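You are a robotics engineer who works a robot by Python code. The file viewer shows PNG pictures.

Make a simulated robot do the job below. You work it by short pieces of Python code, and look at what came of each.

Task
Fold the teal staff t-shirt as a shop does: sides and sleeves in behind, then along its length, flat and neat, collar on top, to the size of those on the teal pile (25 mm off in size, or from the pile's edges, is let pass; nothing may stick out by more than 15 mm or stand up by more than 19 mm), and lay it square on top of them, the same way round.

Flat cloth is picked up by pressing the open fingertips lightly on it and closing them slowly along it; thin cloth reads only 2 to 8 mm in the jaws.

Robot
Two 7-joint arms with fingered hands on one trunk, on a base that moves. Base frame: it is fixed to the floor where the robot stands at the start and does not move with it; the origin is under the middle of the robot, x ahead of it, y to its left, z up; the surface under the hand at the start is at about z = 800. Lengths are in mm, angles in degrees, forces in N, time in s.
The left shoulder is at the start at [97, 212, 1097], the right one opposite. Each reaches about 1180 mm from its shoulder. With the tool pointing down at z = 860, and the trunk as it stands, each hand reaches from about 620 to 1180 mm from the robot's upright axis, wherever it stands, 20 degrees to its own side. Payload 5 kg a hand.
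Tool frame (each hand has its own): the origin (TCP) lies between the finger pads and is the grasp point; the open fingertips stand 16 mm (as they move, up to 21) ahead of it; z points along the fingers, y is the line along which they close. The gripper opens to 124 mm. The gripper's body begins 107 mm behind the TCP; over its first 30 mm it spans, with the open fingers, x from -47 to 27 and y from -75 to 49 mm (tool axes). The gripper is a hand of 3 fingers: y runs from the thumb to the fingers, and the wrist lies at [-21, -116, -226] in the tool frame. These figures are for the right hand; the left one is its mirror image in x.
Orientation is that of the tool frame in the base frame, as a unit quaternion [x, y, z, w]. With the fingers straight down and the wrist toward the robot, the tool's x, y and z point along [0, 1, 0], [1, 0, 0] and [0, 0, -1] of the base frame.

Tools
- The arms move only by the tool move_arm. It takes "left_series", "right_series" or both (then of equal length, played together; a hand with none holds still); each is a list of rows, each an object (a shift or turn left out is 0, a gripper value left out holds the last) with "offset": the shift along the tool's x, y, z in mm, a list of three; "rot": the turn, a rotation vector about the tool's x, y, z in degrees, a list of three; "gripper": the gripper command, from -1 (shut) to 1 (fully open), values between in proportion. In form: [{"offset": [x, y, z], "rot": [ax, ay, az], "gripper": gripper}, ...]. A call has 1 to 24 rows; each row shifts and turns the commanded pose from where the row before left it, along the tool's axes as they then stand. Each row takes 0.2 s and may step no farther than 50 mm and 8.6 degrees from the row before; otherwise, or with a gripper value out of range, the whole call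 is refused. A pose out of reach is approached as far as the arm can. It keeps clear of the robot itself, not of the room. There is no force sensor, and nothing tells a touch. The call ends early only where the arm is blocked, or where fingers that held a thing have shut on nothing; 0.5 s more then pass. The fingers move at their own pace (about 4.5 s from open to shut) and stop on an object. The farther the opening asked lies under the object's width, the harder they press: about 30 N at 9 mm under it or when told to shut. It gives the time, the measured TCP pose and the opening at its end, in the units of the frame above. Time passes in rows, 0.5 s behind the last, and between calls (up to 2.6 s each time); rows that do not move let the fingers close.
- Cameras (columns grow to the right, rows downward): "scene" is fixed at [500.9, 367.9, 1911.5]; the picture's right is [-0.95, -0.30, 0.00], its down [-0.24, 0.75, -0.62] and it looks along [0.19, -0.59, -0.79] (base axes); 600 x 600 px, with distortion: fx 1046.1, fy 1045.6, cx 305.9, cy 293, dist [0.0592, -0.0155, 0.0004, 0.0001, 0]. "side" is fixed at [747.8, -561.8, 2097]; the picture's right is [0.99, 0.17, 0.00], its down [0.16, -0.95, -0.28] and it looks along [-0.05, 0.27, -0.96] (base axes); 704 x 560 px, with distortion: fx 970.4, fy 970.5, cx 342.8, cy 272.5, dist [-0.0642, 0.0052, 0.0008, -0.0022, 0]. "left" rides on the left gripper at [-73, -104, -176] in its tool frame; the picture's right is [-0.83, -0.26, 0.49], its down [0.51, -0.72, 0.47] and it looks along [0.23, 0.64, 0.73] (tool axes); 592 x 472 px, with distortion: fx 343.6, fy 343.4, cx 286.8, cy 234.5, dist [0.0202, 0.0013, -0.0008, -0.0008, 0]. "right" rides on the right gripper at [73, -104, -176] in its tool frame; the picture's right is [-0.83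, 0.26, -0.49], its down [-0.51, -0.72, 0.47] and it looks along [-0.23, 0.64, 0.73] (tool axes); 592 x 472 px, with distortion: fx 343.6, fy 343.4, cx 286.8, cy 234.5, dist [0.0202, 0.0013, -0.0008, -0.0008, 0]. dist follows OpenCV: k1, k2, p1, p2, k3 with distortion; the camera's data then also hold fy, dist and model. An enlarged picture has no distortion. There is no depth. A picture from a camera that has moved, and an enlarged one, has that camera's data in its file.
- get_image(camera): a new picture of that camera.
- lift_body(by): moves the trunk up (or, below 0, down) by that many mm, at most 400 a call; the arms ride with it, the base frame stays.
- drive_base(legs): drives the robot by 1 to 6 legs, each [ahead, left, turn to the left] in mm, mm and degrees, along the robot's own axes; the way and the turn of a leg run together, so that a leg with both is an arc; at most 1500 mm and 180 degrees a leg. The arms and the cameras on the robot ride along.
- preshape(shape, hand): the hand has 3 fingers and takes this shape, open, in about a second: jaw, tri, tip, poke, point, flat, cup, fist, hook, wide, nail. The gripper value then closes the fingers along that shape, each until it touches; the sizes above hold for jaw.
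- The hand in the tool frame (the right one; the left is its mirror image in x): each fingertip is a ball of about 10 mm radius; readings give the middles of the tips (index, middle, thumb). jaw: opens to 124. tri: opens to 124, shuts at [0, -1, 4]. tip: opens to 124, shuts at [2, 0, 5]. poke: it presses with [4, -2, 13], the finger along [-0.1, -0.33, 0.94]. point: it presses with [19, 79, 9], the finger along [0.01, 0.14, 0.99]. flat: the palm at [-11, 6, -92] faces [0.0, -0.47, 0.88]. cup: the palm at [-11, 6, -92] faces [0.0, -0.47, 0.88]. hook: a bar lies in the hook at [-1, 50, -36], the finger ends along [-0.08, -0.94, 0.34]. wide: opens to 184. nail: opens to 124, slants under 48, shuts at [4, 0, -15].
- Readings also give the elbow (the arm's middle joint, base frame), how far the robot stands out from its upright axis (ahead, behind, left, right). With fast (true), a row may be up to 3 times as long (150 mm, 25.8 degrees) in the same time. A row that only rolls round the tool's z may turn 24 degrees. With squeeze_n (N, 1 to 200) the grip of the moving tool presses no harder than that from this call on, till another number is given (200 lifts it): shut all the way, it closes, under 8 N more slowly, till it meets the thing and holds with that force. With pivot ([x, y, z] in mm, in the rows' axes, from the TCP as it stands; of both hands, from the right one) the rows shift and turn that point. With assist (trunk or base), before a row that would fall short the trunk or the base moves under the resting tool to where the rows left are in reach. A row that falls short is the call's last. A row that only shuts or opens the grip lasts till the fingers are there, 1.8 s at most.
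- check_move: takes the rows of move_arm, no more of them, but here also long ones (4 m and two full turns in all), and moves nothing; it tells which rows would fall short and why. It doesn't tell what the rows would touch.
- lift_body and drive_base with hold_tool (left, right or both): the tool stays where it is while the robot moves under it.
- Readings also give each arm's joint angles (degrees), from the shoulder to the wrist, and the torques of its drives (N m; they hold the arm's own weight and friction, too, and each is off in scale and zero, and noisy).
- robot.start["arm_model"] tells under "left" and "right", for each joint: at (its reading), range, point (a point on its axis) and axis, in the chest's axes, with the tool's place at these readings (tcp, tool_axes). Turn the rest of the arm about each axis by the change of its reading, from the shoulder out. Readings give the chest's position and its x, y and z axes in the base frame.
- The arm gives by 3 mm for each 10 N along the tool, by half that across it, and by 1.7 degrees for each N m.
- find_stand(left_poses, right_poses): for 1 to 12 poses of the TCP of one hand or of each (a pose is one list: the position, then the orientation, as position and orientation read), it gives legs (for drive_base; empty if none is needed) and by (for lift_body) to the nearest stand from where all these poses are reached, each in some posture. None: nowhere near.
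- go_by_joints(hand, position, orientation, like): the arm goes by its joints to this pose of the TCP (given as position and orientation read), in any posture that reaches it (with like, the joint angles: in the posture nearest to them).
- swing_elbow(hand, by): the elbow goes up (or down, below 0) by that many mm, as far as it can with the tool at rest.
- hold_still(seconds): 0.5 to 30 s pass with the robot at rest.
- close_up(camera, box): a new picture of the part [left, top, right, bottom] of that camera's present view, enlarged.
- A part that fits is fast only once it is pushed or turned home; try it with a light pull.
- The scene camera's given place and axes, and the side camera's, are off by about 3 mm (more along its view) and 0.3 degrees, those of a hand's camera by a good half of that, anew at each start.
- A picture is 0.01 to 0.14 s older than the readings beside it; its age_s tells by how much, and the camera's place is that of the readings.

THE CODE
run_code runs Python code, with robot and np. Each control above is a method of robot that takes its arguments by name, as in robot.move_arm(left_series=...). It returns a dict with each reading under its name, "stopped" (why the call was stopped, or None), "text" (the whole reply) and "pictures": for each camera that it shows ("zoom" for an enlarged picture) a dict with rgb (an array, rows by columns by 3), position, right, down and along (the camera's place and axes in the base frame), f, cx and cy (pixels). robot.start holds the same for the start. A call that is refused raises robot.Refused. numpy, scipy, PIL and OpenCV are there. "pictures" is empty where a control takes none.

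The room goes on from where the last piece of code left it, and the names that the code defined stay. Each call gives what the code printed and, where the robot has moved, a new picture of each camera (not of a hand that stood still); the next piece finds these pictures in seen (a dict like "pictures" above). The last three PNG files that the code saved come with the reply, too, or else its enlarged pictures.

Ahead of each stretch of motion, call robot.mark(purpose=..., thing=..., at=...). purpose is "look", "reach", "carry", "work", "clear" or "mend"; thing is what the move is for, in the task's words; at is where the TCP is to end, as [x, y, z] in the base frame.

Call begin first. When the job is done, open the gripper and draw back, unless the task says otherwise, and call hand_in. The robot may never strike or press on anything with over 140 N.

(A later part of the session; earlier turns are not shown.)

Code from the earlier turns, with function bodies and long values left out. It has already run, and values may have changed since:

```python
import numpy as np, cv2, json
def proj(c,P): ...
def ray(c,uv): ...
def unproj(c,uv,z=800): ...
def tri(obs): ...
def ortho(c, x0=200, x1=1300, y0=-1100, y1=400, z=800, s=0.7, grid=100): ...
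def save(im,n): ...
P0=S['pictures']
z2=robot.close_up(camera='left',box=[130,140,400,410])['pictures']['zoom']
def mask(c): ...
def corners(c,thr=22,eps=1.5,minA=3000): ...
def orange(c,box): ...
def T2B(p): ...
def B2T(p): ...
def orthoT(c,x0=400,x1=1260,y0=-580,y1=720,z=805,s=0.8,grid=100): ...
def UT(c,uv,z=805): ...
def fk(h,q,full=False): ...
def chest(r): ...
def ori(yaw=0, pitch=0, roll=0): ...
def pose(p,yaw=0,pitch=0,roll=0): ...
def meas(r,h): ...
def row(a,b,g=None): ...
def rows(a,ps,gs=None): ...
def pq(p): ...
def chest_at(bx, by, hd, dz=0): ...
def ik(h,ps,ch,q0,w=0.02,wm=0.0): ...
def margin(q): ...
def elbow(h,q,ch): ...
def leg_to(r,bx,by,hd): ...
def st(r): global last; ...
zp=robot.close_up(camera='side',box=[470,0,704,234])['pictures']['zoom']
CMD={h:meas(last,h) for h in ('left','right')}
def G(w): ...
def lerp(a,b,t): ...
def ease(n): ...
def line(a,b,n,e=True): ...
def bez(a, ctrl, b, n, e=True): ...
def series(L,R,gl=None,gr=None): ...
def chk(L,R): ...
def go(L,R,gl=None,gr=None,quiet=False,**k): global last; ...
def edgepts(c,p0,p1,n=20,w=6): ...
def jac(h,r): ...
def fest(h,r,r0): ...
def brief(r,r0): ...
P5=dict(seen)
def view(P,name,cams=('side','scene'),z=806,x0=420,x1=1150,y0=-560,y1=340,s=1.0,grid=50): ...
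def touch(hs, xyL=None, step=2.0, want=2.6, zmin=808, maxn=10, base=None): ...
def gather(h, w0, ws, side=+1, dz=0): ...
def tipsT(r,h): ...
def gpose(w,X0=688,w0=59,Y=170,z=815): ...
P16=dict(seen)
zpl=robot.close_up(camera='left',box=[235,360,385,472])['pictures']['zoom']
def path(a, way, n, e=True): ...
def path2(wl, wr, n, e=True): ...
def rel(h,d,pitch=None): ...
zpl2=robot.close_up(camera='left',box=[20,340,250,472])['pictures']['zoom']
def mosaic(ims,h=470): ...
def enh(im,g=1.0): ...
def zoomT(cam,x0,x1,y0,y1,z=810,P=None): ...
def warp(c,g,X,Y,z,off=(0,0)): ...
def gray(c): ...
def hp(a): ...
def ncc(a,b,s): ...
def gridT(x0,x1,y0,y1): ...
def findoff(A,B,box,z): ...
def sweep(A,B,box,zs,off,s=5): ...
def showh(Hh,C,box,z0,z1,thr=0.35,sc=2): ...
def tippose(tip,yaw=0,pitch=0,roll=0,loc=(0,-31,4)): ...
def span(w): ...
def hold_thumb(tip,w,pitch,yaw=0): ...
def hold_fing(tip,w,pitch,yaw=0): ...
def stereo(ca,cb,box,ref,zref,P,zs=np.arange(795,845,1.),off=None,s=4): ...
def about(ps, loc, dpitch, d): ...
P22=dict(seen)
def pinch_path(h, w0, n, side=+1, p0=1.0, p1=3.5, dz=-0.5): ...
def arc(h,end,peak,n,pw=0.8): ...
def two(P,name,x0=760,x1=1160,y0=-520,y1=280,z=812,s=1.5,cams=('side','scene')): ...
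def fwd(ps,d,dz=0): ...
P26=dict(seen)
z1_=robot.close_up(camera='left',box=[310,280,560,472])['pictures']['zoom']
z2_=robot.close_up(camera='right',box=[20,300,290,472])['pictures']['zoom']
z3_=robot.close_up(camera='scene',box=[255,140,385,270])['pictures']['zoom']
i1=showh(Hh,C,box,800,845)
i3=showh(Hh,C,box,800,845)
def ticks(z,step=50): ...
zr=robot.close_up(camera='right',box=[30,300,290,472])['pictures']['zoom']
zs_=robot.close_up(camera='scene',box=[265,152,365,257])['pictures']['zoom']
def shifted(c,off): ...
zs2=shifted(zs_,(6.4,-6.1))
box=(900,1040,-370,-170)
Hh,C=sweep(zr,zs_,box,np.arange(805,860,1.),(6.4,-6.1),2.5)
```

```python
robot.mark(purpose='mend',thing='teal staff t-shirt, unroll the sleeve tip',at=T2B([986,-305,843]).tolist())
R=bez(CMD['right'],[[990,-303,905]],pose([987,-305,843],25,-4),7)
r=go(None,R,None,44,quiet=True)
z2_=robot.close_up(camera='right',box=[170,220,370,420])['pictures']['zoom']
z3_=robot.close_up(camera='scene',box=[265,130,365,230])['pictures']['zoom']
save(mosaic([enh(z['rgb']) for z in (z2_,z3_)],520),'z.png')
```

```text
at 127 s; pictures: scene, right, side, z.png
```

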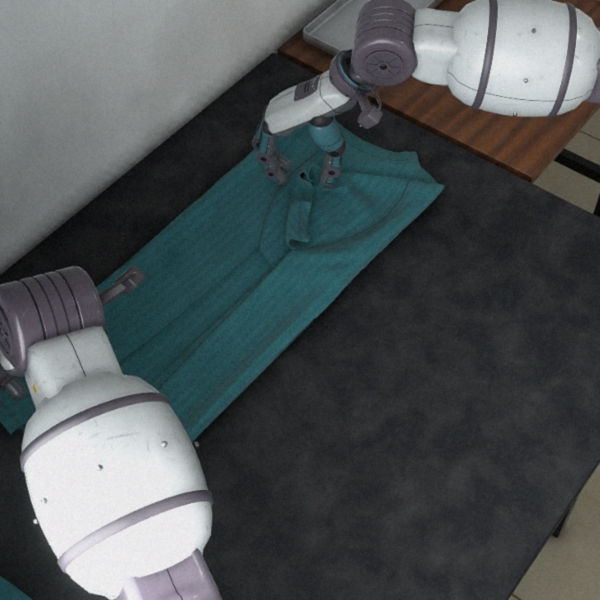

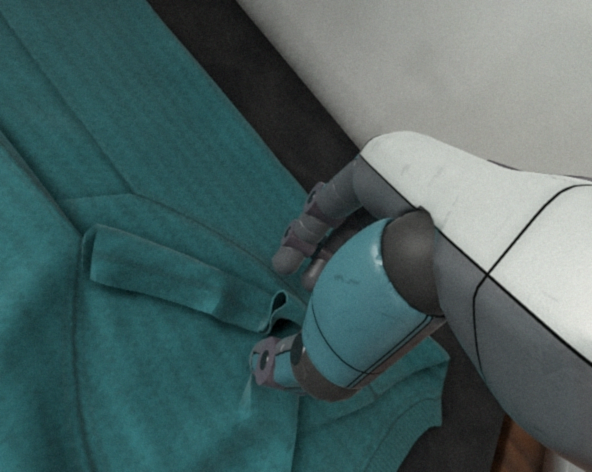

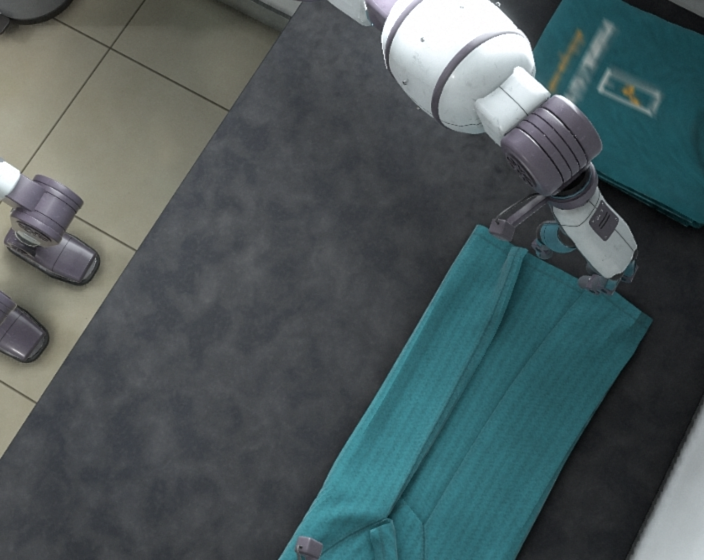

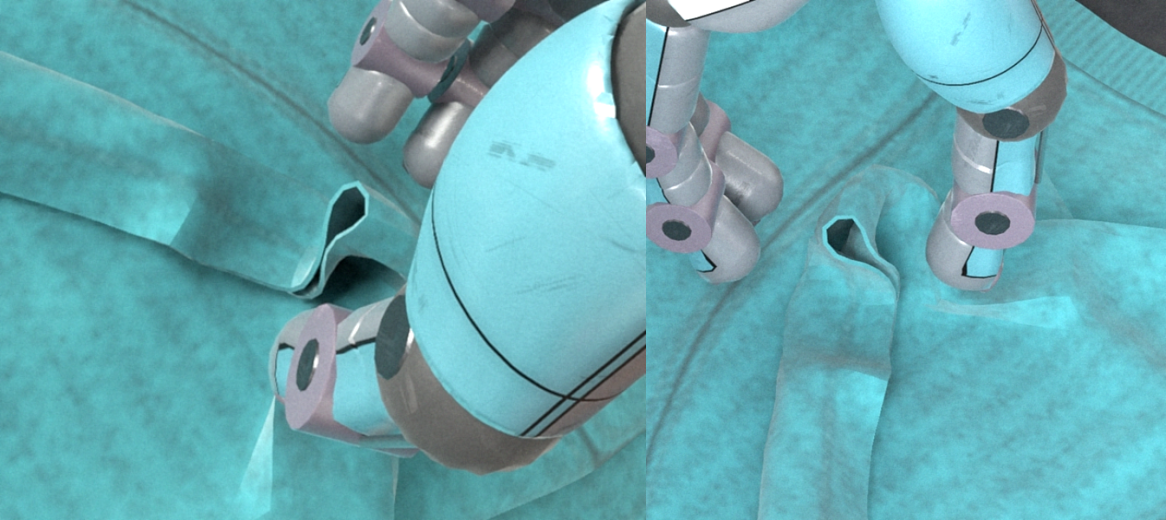

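```python
k1=z2_['rgb'].shape[0]/520;k2=z3_['rgb'].shape[0]/520;x0=int(z2_['rgb'].shape[1]/k1)
s3=shifted(z3_,(6.4,-6.1))
for n,a,b in (('tip',(358,184),(833,219)),('tip2',(368,200),(853,217)),('base',(305,295),(897,283))):
    p,e=tri([(z2_,np.array(a)*k1),(s3,(np.array(b)-[x0,0])*k2)]);print(n,np.round(B2T(p),1),e)
print(tipsT(last,'right'))
```

```text
tip [ 984.3 -294.5  856. ] [array([-1.4,  1. ]), array([-1.1, -1. ])]
tip2 [ 981.6 -298.4  856.9] [array([-5.9,  4.5]), array([-4.8, -5.4])]
base [ 972.3 -308.3  826.9] [array([ 0.6, -0.7]), array([0.8, 0.9])]
[[1013.1 -283.8  835.6]
 [1024.  -306.8  834.8]
 [ 959.1 -319.7  841.1]]
at 127 s; pictures: none, as the robot has not moved
```

```python
robot.mark(purpose='mend',thing='teal staff t-shirt, unroll the sleeve tip',at=T2B([1034,-316,836]).tolist())
a=pose([987,-303,846],25,-4)
R=line(CMD['right'],a,2,False)+[a]*8
g=list(np.linspace(44,0,9)[1:])+[0,0]
R+=bez(a,[[1000,-305,872],[1030,-314,862]],pose([1035,-316,838],22,-12),9);g+=[0]*9
t=chk(None,R)
if 'every row' in t:
    r=go(None,R,None,g)
    z2_=robot.close_up(camera='right',box=[40,180,370,472])['pictures']['zoom']
    z3_=robot.close_up(camera='scene',box=[230,110,450,290])['pictures']['zoom']
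    save(mosaic([enh(z['rgb']) for z in (z2_,z3_)],520),'z.png')
```

```text
every row is in reach
right fingertips at the last pose, as now bent (base frame): [[893.0, -644.0, 825.0], [894.0, -669.0, 825.0], [830.0, -655.0, 840.0]]
t 132.1 stopped None base [1.0, -129.0] 0.0 chest z 1108.0
  left [973.4, 188.2, 903.9] ypr [0.1, 6.1, 0.1] w 44.9 q [112.0, 39.0, -60.0, 70.0, 59.0, -78.0, 25.0]
     tips [[-8.3, 31.9, 4.6], [16.5, 32.5, 5.4], [0.3, -34.6, 3.0]] tq [43.46, 5.55, 18.69, 1.52, 0.39, 1.71, -0.66]
  right [1036.1, -315.0, 836.6] ypr [22.3, 12.2, 0.1] w 2.8 q [121.0, 21.0, -79.0, 42.0, 81.0, -68.0, -2.0]
     tips [[11.0, 7.8, 4.2], [-14.5, 9.7, 3.1], [-0.9, -4.7, 1.0]] tq [63.23, 1.58, 6.33, 4.25, 0.01, 0.78, 0.33]
  lag {'left': [-0.6, 2.2, -0.1], 'right': [1.1, 1.0, -1.4]}
at 132 s; pictures: scene, right, side, z.png
```

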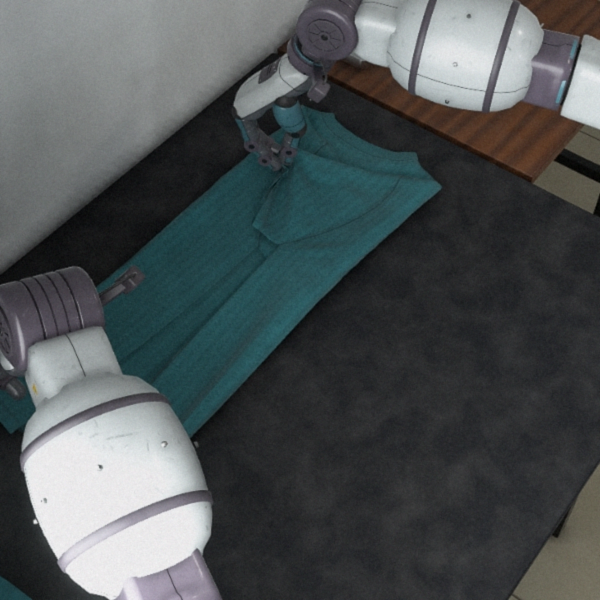

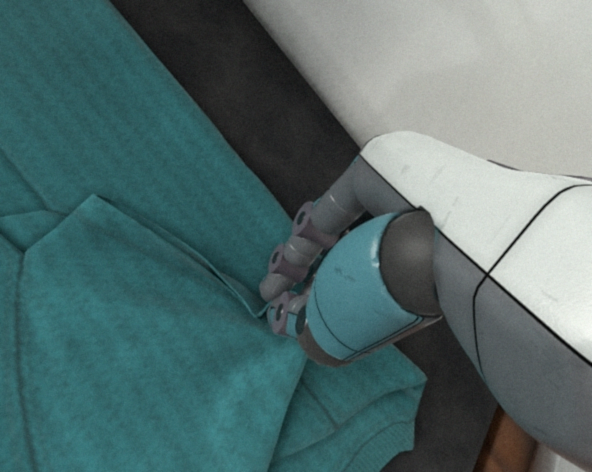

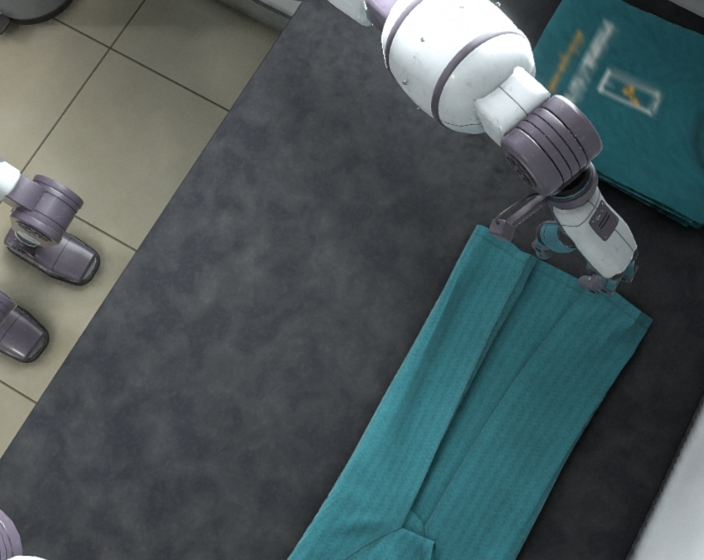

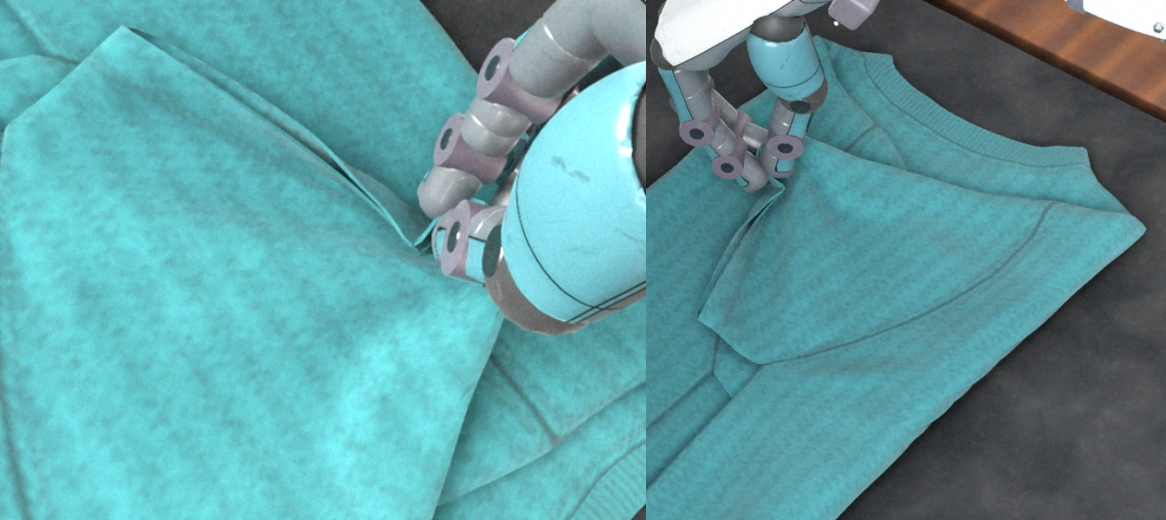

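```python
P27=dict(seen);two(P27,'v.png',z=813)
```

```text
at 132 s; pictures: v.png
```

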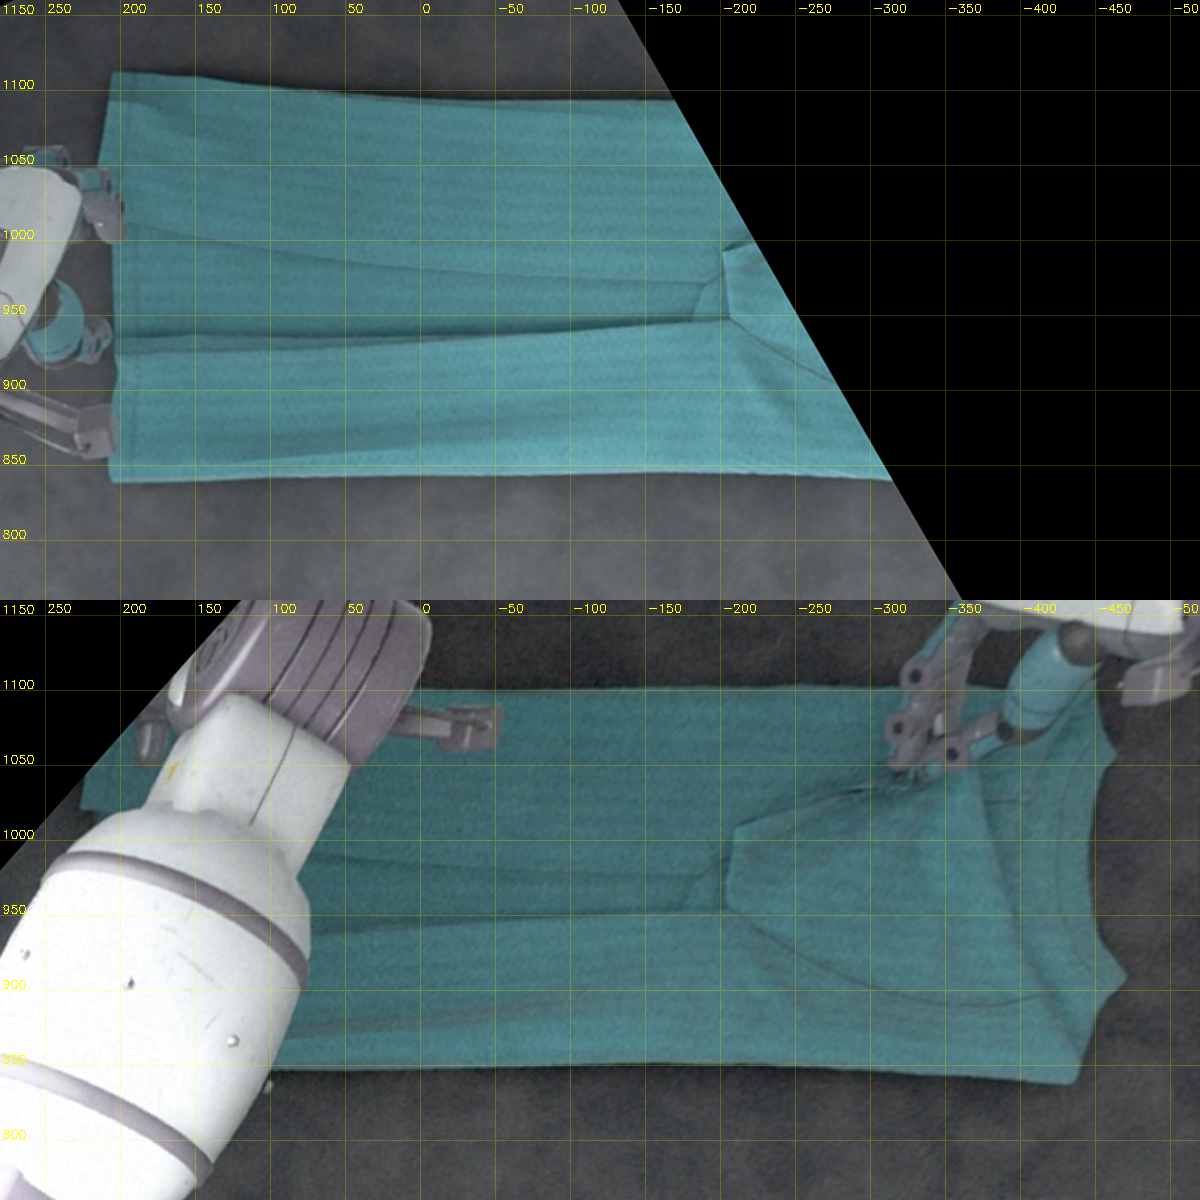

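```python
a=pose([1021,-308,833],22,-12)
R=line(CMD['right'],a,4)+[a]+line(a,fwd(a,10,1),4,False)+line(fwd(a,10,1),fwd(a,45,1),4,False)+bez(fwd(a,45,1),[[1065,-295,880]],pose([1000,-400,950],5,0),6)
g=[None]*4+[8,12,16,20,24]+[24]*4+[28,32,36,40,44,48]
t=chk(None,R)
if 'every row' in t:
    robot.mark(purpose='clear',thing='teal staff t-shirt, sleeve tip',at=R[-1][0].tolist())
    r=go(None,R,None,g)
    P28=dict(P27);P28.update(r['pictures']);two(P28,'v.png',z=813)
```

```text
every row is in reach
right fingertips at the last pose, as now bent (base frame): [[813.0, -713.0, 945.0], [808.0, -738.0, 946.0], [799.0, -720.0, 948.0]]
t 137.1 stopped None base [1.0, -129.0] 0.0 chest z 1107.8
  left [973.1, 188.0, 904.1] ypr [0.1, 6.1, 0.1] w 44.9 q [112.0, 39.0, -60.0, 70.0, 59.0, -78.0, 25.0]
     tips [[-8.3, 31.9, 4.6], [16.5, 32.5, 5.4], [0.3, -34.6, 3.0]] tq [43.33, 4.34, 17.99, 2.96, -0.18, 1.55, -0.24]
  right [1002.5, -399.6, 948.5] ypr [5.0, 0.3, 0.2] w 45.5 q [126.0, 39.0, -81.0, 69.0, 71.0, -66.0, 27.0]
     tips [[8.0, 33.9, 4.8], [-16.7, 34.2, 4.9], [-0.7, -34.3, 2.6]] tq [55.26, -1.85, 10.98, 1.85, -0.57, 0.88, 0.33]
  lag {'left': [-0.9, 2.0, 0.1], 'right': [2.5, 0.4, -1.5]}
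at 137 s; pictures: scene, right, side, v.png
```

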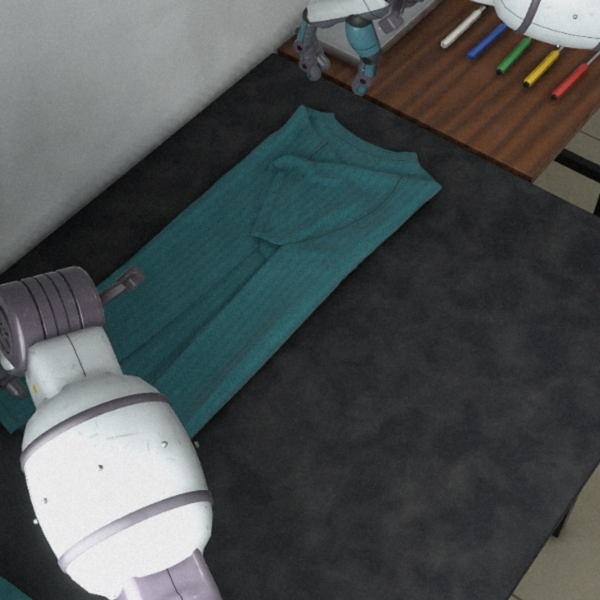

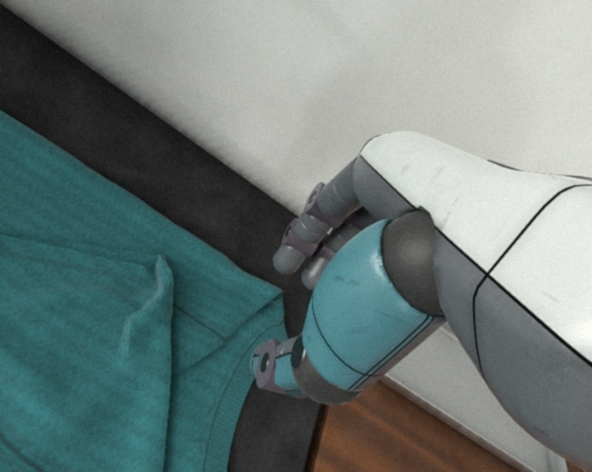

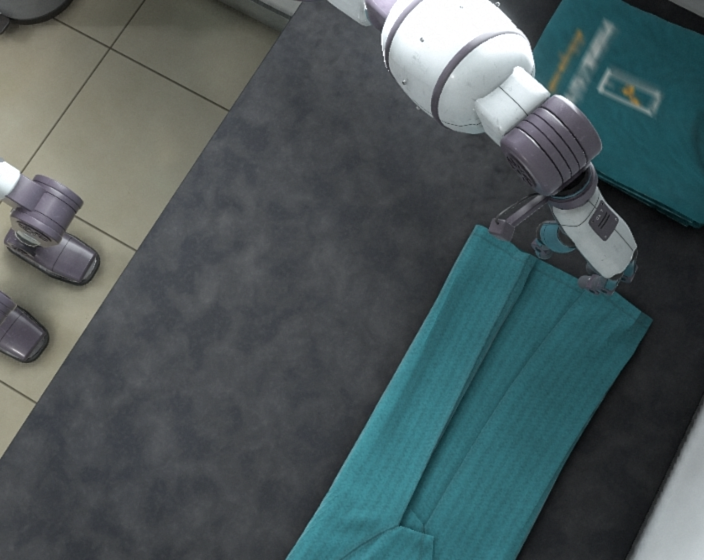

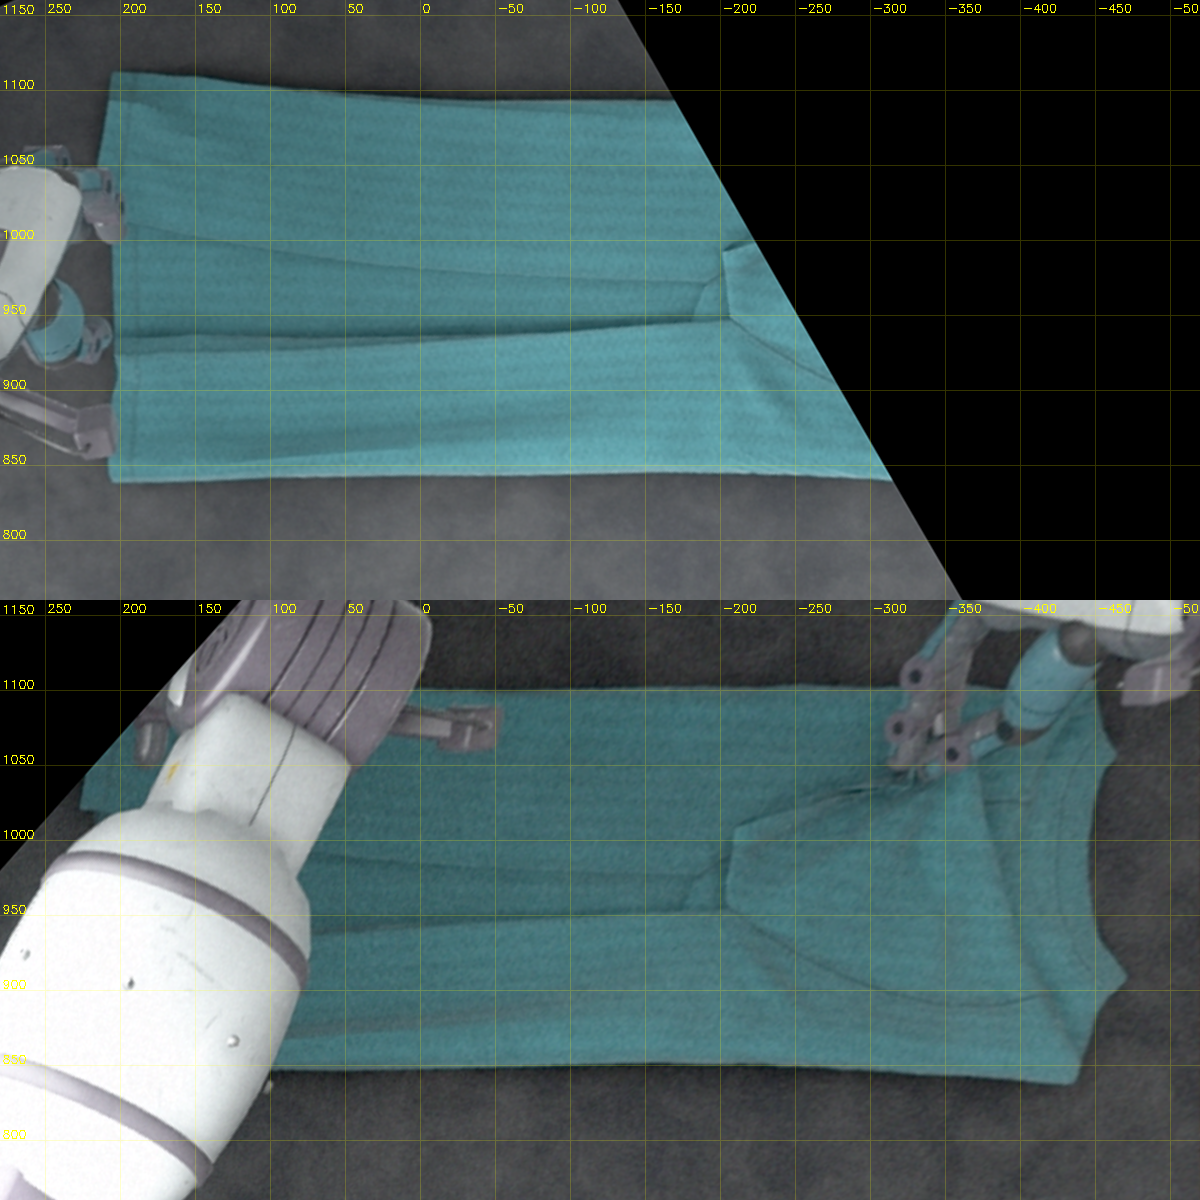

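```python
P28=dict(P27);P28.update(seen);two(P28,'v.png',z=813)
box=(810,1130,-330,100)
Hh,C,_=stereo('side','scene',box,None,805,P28,off=(5.8,3.3),zs=np.arange(798,850,1.));i1=showh(Hh,C,box,800,845)
box=(880,1130,-470,-220)
Hh,C,_=stereo('right','scene',box,(1040,1065,-300,-230),810,P28,zs=np.arange(798,855,1.),s=3);i3=showh(Hh,C,box,800,845)
save(mosaic([i1,i3],560),'hm.png')
ims=[orthoT(dict(c,rgb=enh(c['rgb'])),760,1180,320,660,838,1.3,50) for c in (zp,z2,zpl,zpl2)]
save(np.hstack(ims),'pile.png')
```

```text
right scene [ 5.6 -5.9] 0.81
at 137 s; pictures: v.png, hm.png, pile.png
```

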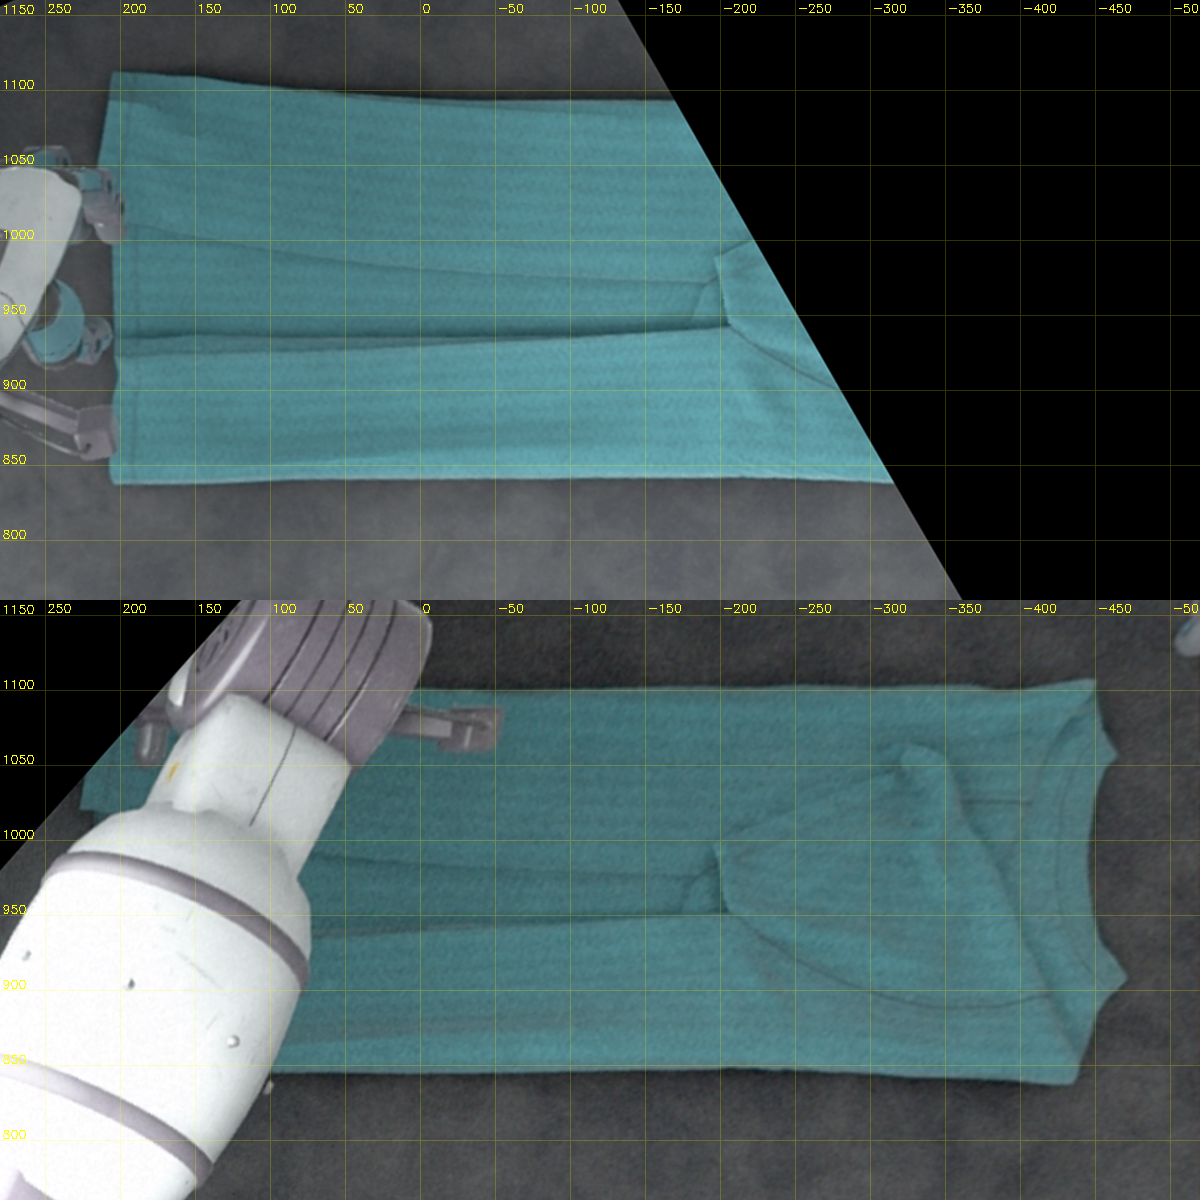

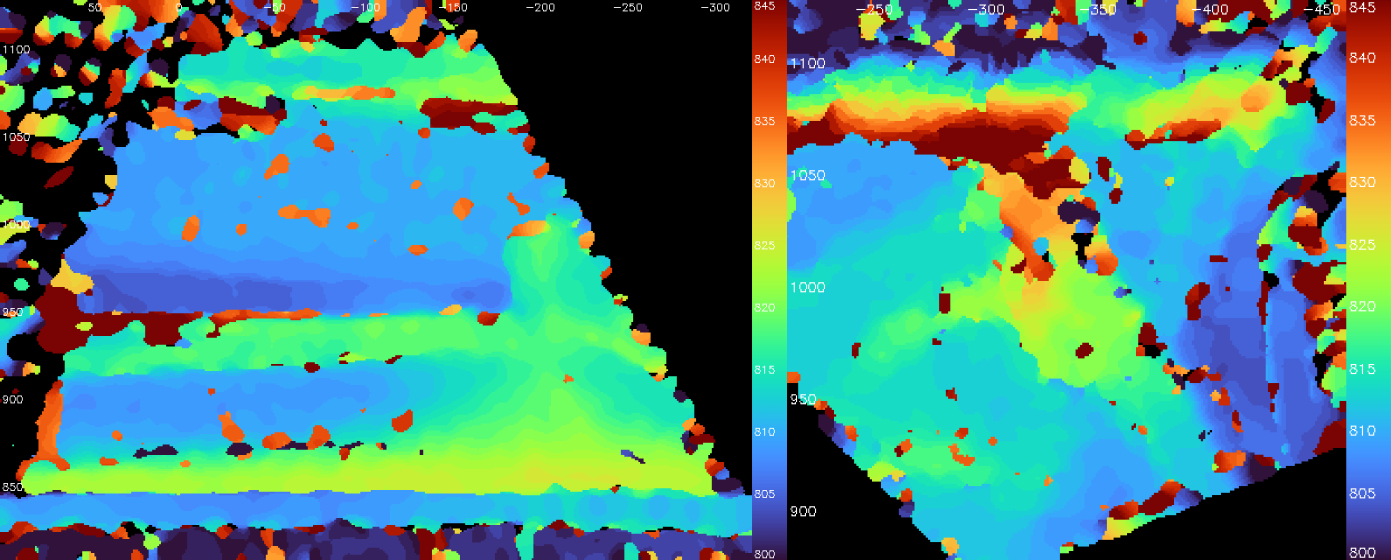

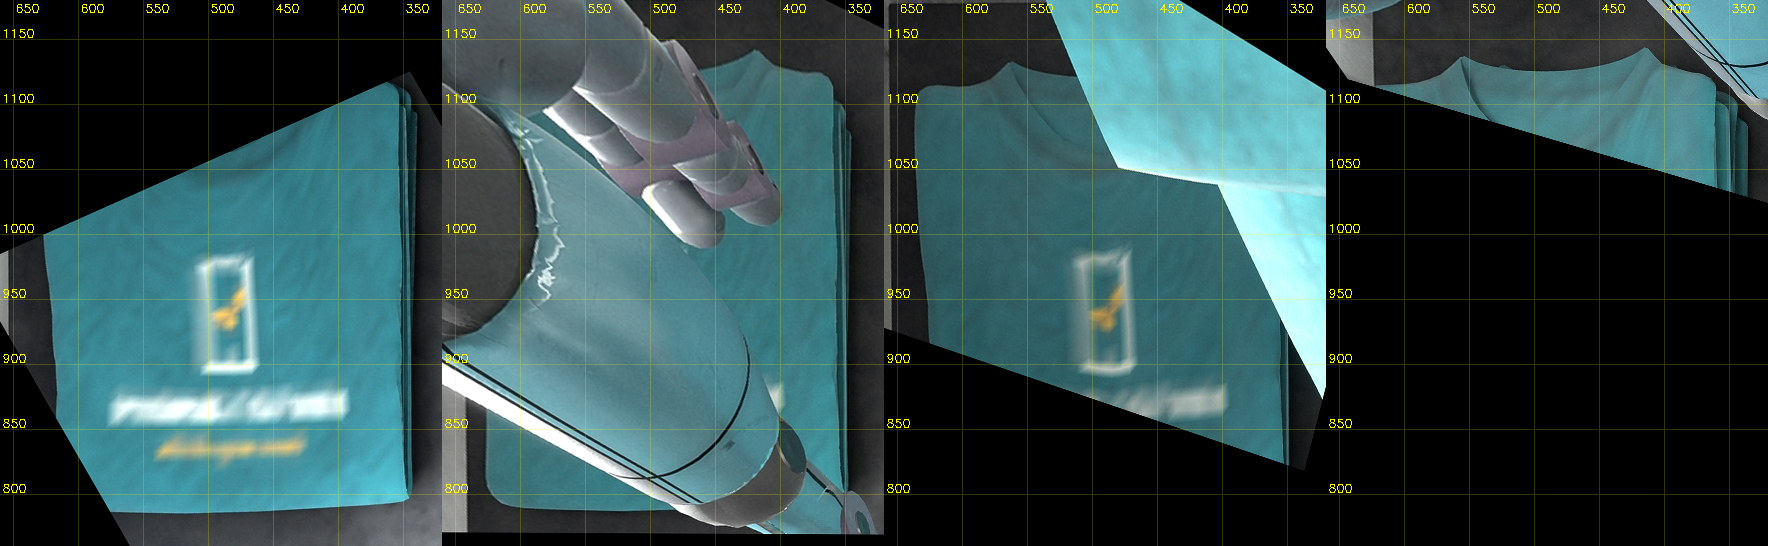

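```python
zw=robot.close_up(camera='side',box=[0,0,340,120])['pictures']['zoom']
save(ticks(zw),'a.png')
def crop(c,b,k):
    im=cv2.resize(enh(c['rgb'][b[1]:b[3],b[0]:b[2]],0.9),None,fx=k,fy=k,interpolation=cv2.INTER_CUBIC)
    for u in range((b[0]//50+1)*50,b[2],50): cv2.putText(im,str(u),(int((u-b[0])*k),12),0,.4,(255,0,0),1);cv2.line(im,(int((u-b[0])*k),0),(int((u-b[0])*k),20),(255,0,0),1)
    for v in range((b[1]//50+1)*50,b[3],50): cv2.putText(im,str(v),(2,int((v-b[1])*k)),0,.4,(255,0,0),1);cv2.line(im,(0,int((v-b[1])*k)),(20,int((v-b[1])*k)),(255,0,0),1)
    return im
save(mosaic([crop(P0['left'],(0,250,200,472),2.4),crop(P5['left'],(0,250,200,472),2.4),crop(P16['left'],(0,250,330,472),2.4)],533),'b.png')
```

```text
at 137 s; pictures: a.png, b.png
```

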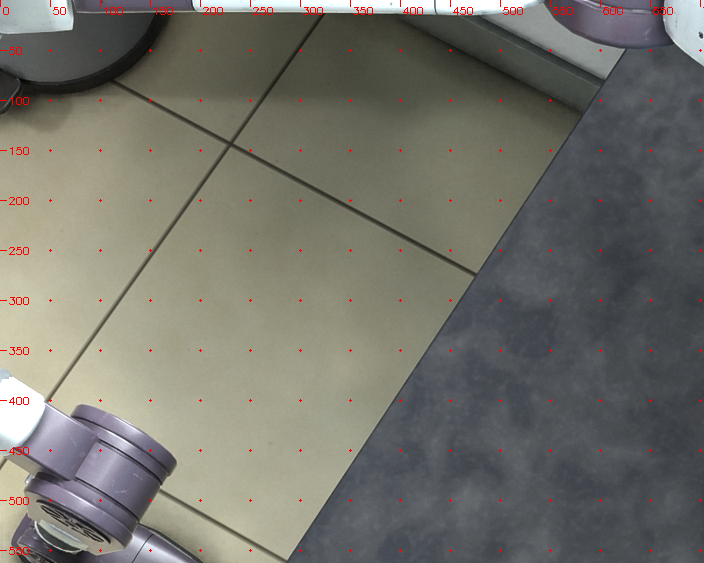

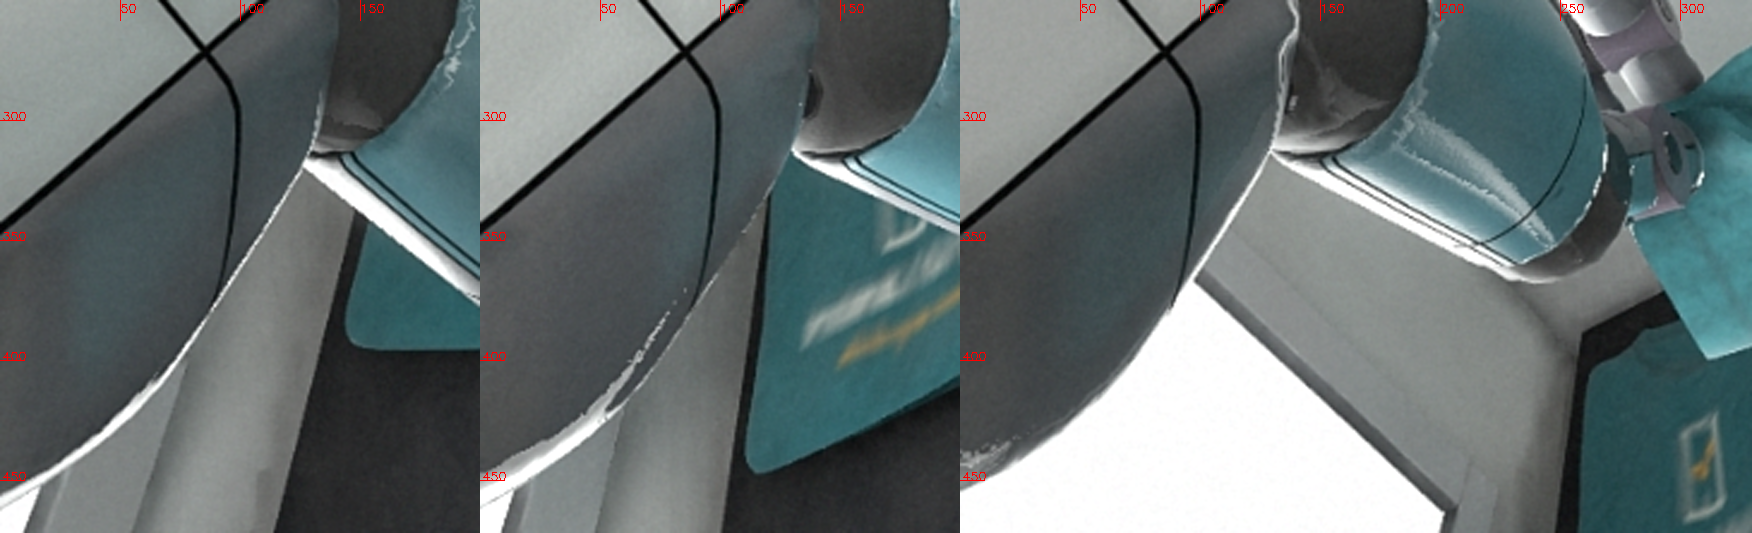

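```python
print('skirting foot',UT(zw,[(405,15),(580,113)],0).tolist())
print('round thing',UT(zw,[(0,88),(60,92),(110,80),(150,50),(165,22)],0).tolist(),UT(zw,[(0,88),(60,92),(110,80),(150,50),(165,22)],25).tolist())
def onplane(c,uv,ax,val):
    o=B2T(c['position']);d=B2T(ray(c,uv));return np.round(o+d*((val-o[ax])/d[:,ax])[:,None],0)
print('corner line',onplane(zpl,[(0,80),(50,133),(85,170)],0,1225).tolist())
print('table corner',UT(zpl,[(95,131),(52,470)],805).tolist())
for Yw in (750,800):
    print(Yw,'glass corner',onplane(P16['left'],[(200,463),(98,368)],1,Yw).tolist(),'frame',onplane(P16['left'],[(213,443),(115,345),(222,460)],1,Yw).tolist())
    print('  sill',onplane(P0['left'],[(55,471),(78,402)],1,Yw).tolist(),onplane(P5['left'],[(50,471),(60,422)],1,Yw).tolist())
print(last['stands out'],last['left_elbow'])
```

```text
skirting foot [[-91.8, 709.1], [158.2, 701.3]]
round thing [[-455.2, 385.2], [-390.4, 416.4], [-348.2, 459.4], [-330.0, 516.5], [-336.0, 556.9]] [[-439.1, 377.4], [-375.1, 408.3], [-333.4, 450.7], [-315.3, 507.2], [-321.3, 547.1]]
corner line [[1225.0, 721.0, 882.0], [1225.0, 720.0, 818.0], [1225.0, 719.0, 772.0]]
table corner [[1219.3, 684.5], [956.8, 680.6]]
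750 glass corner [[956.0, 750.0, 899.0], [955.0, 750.0, 1230.0]] frame [[1021.0, 750.0, 875.0], [1024.0, 750.0, 1231.0], [1004.0, 750.0, 832.0]]
  sill [[696.0, 750.0, 848.0], [782.0, 750.0, 848.0]] [[802.0, 750.0, 845.0], [876.0, 750.0, 848.0]]
800 glass corner [[1000.0, 800.0, 856.0], [998.0, 800.0, 1214.0]] frame [[1070.0, 800.0, 831.0], [1073.0, 800.0, 1215.0], [1051.0, 800.0, 784.0]]
  sill [[692.0, 800.0, 817.0], [787.0, 800.0, 817.0]] [[819.0, 800.0, 814.0], [899.0, 800.0, 818.0]]
[1080.0, 300.0, 580.0, 570.0] [576.0, 170.9, 1025.0]
at 137 s; pictures: none, as the robot has not moved
```

```python
zr=robot.close_up(camera='right',box=[70,225,220,385])['pictures']['zoom']
zs_=robot.close_up(camera='scene',box=[255,130,355,230])['pictures']['zoom']
box=(940,1090,-390,-260)
Hh,C=sweep(zr,zs_,box,np.arange(805,845,.5),(5.6,-5.9),2.5)
save(mosaic([enh(zr['rgb'],1.4),enh(zs_['rgb'],1.4),showh(Hh,C,box,805,840,0.5,4)],520),'z.png')
print('knee/foot',UT(P22['side'],[(82,200)],450).tolist(),UT(P22['side'],[(100,268)],30).tolist())
def ikpath(h,ps,ch,q0,wm=1.):
    q=np.array(q0,float);out=[]
    for p in ps:
        q,e=ik(h,p,ch,q,w=0.01,wm=wm);pts=B2T(fk(h,q,True)[2]@ch[1].T+ch[0]);out.append((q,e,pts))
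    return out
def rep(o): 
    for q,e,pts in o: print('    ',np.round(q).astype(int).tolist(),'m',round(margin(q)),'e',round(e,1),'elbow',np.round(pts[3]).astype(int).tolist(),'wrist',np.round(pts[5]).astype(int).tolist())
for b in ((150,-110,0),(190,-110,0)):
    ch=chest_at(*b);print('F1',b)
    rep(ikpath('left',[pose([888,180,825],-90),pose([885,-117,1110],-90),pose([882,-410,845],-90)],ch,last['left_joint angles']))
    rep(ikpath('right',[pose([1062,180,825],90),pose([1058,-117,1110],90),pose([1054,-410,845],90)],ch,last['right_joint angles']))
```

```text
knee/foot [182.0, 22.2] [126.1, -16.7]
F1 (150, -110, 0)
     [95, 55, -51, 92, 105, -84, -59] m 31 e 0.0 elbow [515, 476, 962] wrist [909, 296, 1050]
     [126, 29, -60, 89, 108, -87, -26] m 28 e 0.0 elbow [679, 310, 1117] wrist [906, -1, 1335]
     [114, 4, -76, 77, 88, -65, -22] m 27 e 0.0 elbow [718, 103, 1005] wrist [903, -294, 1070]
     [120, -19, -67, 14, 97, -72, -64] m 4 e 0.2 elbow [689, -137, 1064] wrist [1083, 64, 1050]
     [132, 15, -66, 48, 108, -92, -52] m 23 e 0.0 elbow [713, -415, 1166] wrist [1079, -233, 1335]
     [114, 38, -68, 54, 110, -87, -76] m 28 e 0.0 elbow [639, -591, 1031] wrist [1075, -526, 1070]
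F1 (190, -110, 0)
     [92, 59, -50, 99, 106, -82, -57] m 33 e 0.0 elbow [524, 498, 966] wrist [909, 296, 1050]
     [125, 32, -60, 96, 108, -86, -22] m 29 e 0.0 elbow [710, 328, 1113] wrist [906, -1, 1335]
     [113, 6, -76, 84, 86, -65, -16] m 29 e 0.0 elbow [756, 118, 999] wrist [903, -294, 1070]
     [115, -7, -72, 41, 95, -69, -48] m 16 e 0.0 elbow [752, -229, 1025] wrist [1083, 64, 1050]
     [131, 20, -66, 60, 109, -90, -45] m 25 e 0.0 elbow [743, -458, 1154] wrist [1079, -233, 1335]
     [112, 44, -68, 65, 111, -85, -71] m 30 e 0.0 elbow [647, -630, 1025] wrist [1075, -526, 1070]
at 137 s; pictures: z.png
```

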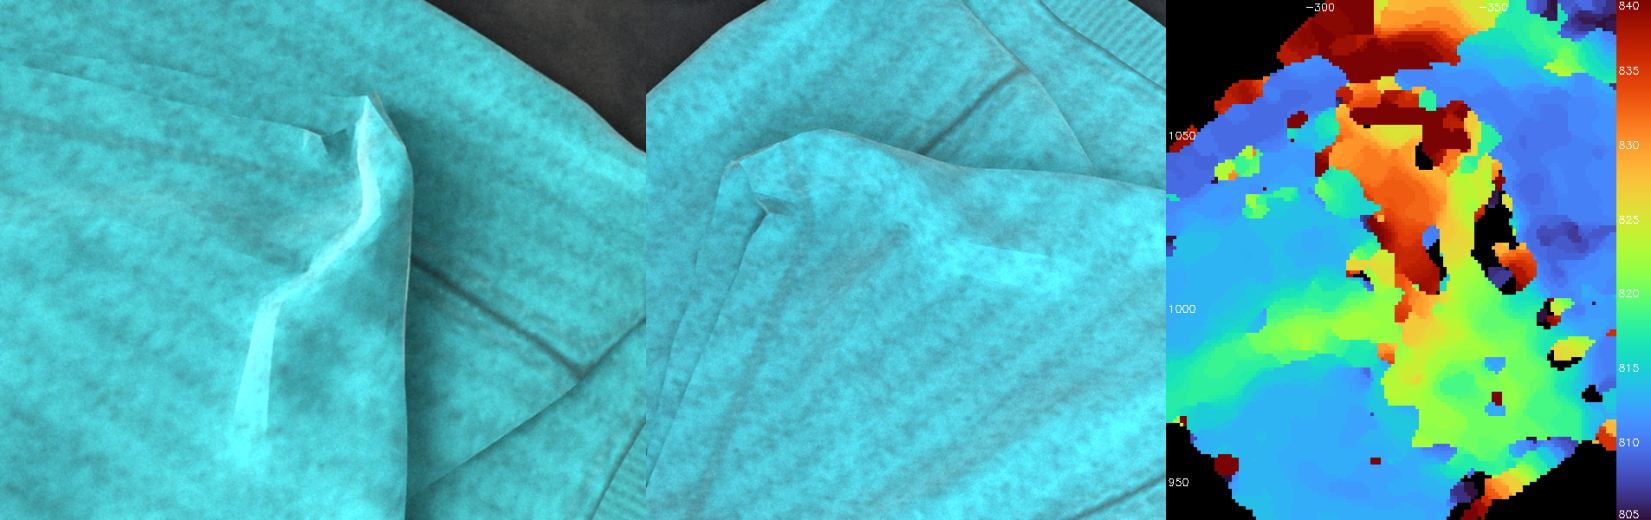

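```python
qn=[105,45,-55,85,55,-70,35]
for b in ((200,-700,35),(220,-850,45),(250,-950,55)):
    ch=chest_at(*b);print('PICK',b)
    rep(ikpath('left',[pose([860,-425,830],95),pose([860,-200,1200],95,15)],ch,qn))
    rep(ikpath('right',[pose([1074,-440,830],108),pose([1074,-200,1200],108,15)],ch,qn))
for b in ((150,0,20),(150,100,15),(150,150,25),(200,50,30)):
    ch=chest_at(*b);print('PLACE',b)
    rep(ikpath('left',[pose([780,594,1215],8,15),pose([1095,598,880],8,-5)],ch,[90,25,-20,90,30,-85,10]))
    rep(ikpath('right',[pose([780,380,1215],21,15),pose([1095,384,880],21,-5)],ch,qn))
```

```text
PICK (200, -700, 35)
     [136, 0, -107, 91, 81, -105, 148] m 10 e 0.0 elbow [563, -226, 1174] wrist [849, -542, 1056]
     [164, 10, -110, 78, 82, -112, 111] m 3 e 0.0 elbow [441, -210, 1382] wrist [854, -371, 1388]
     [99, 43, -49, 74, 94, -82, -51] m 33 e 0.0 elbow [856, -877, 956] wrist [1130, -543, 1055]
     [141, 6, -48, 10, 97, -90, -62] m 8 e 1.3 elbow [789, -579, 1246] wrist [1145, -356, 1387]
PICK (220, -850, 45)
     [131, 3, -102, 87, 69, -104, 132] m 11 e 0.0 elbow [485, -302, 1137] wrist [849, -542, 1056]
     [156, 7, -103, 65, 69, -106, 96] m 9 e 0.0 elbow [417, -319, 1331] wrist [854, -371, 1388]
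     [100, 43, -48, 70, 90, -79, -46] m 36 e 0.0 elbow [897, -908, 959] wrist [1130, -543, 1055]
     [141, 9, -56, 9, 102, -80, -59] m 7 e 23.8 elbow [793, -643, 1243] wrist [1121, -377, 1377]
PICK (250, -950, 55)
     [127, -1, -97, 81, 60, -103, 119] m 12 e 0.0 elbow [439, -380, 1103] wrist [849, -542, 1056]
     [149, -2, -94, 50, 59, -99, 83] m 16 e 0.0 elbow [425, -420, 1287] wrist [854, -371, 1388]
     [98, 48, -46, 71, 89, -76, -40] m 39 e 0.0 elbow [935, -930, 962] wrist [1130, -543, 1055]
     [141, 14, -58, 9, 100, -76, -56] m 7 e 30.0 elbow [810, -676, 1241] wrist [1116, -384, 1374]
PLACE (150, 0, 20)
     [111, 48, -25, 100, 62, -97, 19] m 18 e 0.0 elbow [361, 668, 1043] wrist [608, 591, 1403]
     [117, 14, -42, 29, 48, -70, -6] m 27 e 0.0 elbow [579, 477, 1049] wrist [997, 606, 1115]
     [146, 15, -74, 101, 61, -100, 78] m 15 e 0.0 elbow [757, -104, 1270] wrist [629, 299, 1403]
     [123, 9, -80, 52, 60, -72, 44] m 32 e 0.0 elbow [777, -43, 1078] wrist [1013, 330, 1115]
PLACE (150, 100, 15)
     [116, 55, -34, 111, 66, -97, 33] m 18 e 0.0 elbow [371, 773, 1076] wrist [608, 591, 1403]
     [110, 24, -48, 53, 50, -76, 12] m 39 e 0.0 elbow [569, 605, 1000] wrist [997, 606, 1115]
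     [146, 21, -72, 110, 64, -100, 77] m 15 e 0.0 elbow [747, -105, 1265] wrist [629, 299, 1403]
     [122, 15, -81, 63, 62, -72, 43] m 38 e 0.0 elbow [776, -42, 1073] wrist [1013, 330, 1115]
PLACE (150, 150, 25)
     [119, 37, -38, 109, 60, -99, 36] m 16 e 0.0 elbow [390, 797, 1077] wrist [608, 591, 1403]
     [114, 7, -53, 45, 49, -74, 12] m 30 e 0.0 elbow [564, 609, 1020] wrist [997, 606, 1115]
     [147, 38, -72, 120, 68, -103, 78] m 12 e 0.0 elbow [772, -93, 1253] wrist [629, 299, 1403]
     [122, 36, -81, 78, 62, -73, 48] m 42 e 0.0 elbow [803, -58, 1074] wrist [1013, 330, 1115]
PLACE (200, 50, 30)
     [114, 38, -31, 106, 63, -98, 25] m 17 e 0.0 elbow [371, 719, 1051] wrist [608, 591, 1403]
     [114, 8, -52, 44, 52, -73, 5] m 31 e 0.0 elbow [567, 552, 1022] wrist [997, 606, 1115]
     [152, 31, -77, 116, 69, -106, 87] m 9 e 0.0 elbow [828, -80, 1292] wrist [629, 299, 1403]
     [124, 35, -86, 80, 62, -75, 57] m 40 e 0.0 elbow [870, -88, 1090] wrist [1013, 330, 1115]
at 137 s; pictures: none, as the robot has not moved
```

```python
a=pose([1030,-272,829],0,1.5);b=pose([1026,-372,828],0,1.5)
R=bez(CMD['right'],[[1020,-300,920],[1030,-262,870]],a,8)+line(a,b,8)+bez(b,[[1026,-380,860]],pose([1026,-350,915],15,0),4)
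t=chk(None,R)
if 'every row' in t:
    robot.mark(purpose='work',thing='teal staff t-shirt, smooth the sleeve tip',at=b[0].tolist())
    r=go(None,R,None,[16]*16+[22,28,34,38])
    P29=dict(P28);P29.update({c:robot.get_image(camera=c)['pictures'][c] for c in ('right','scene')})
    box=(940,1090,-390,-260)
    zr=zoomT('right',*box,P=P29);zs_=zoomT('scene',*box,P=P29)
    Hh,C=sweep(zr,zs_,box,np.arange(805,845,.5),(5.6,-5.9),2.5)
    save(mosaic([enh(zr['rgb'],1.4),enh(zs_['rgb'],1.4),showh(Hh,C,box,805,840,0.5,4)],520),'z.png')
```

```text
every row is in reach
right fingertips at the last pose, as now bent (base frame): [[878.0, -678.0, 908.0], [876.0, -702.0, 908.0], [810.0, -681.0, 911.0]]
t 141.5 stopped None base [1.0, -129.0] 0.0 chest z 1108.8
  left [973.4, 188.2, 903.6] ypr [0.1, 6.1, 0.1] w 44.9 q [112.0, 39.0, -60.0, 70.0, 59.0, -78.0, 25.0]
     tips [[-8.3, 31.9, 4.6], [16.5, 32.5, 5.4], [0.3, -34.6, 3.0]] tq [44.45, 5.08, 17.52, 1.28, 0.24, 1.6, -0.31]
  right [1028.5, -349.2, 913.4] ypr [15.1, 0.2, 0.1] w 35.9 q [124.0, 33.0, -81.0, 61.0, 76.0, -61.0, 15.0]
     tips [[7.9, 28.2, 5.6], [-16.1, 29.6, 5.0], [0.0, -29.4, 3.7]] tq [58.03, 0.5, 11.11, 2.45, -0.16, 1.12, 0.34]
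  lag {'left': [-0.6, 2.2, -0.4], 'right': [2.5, 0.8, -1.6]}
at 141 s; pictures: scene, right, side, z.png
```

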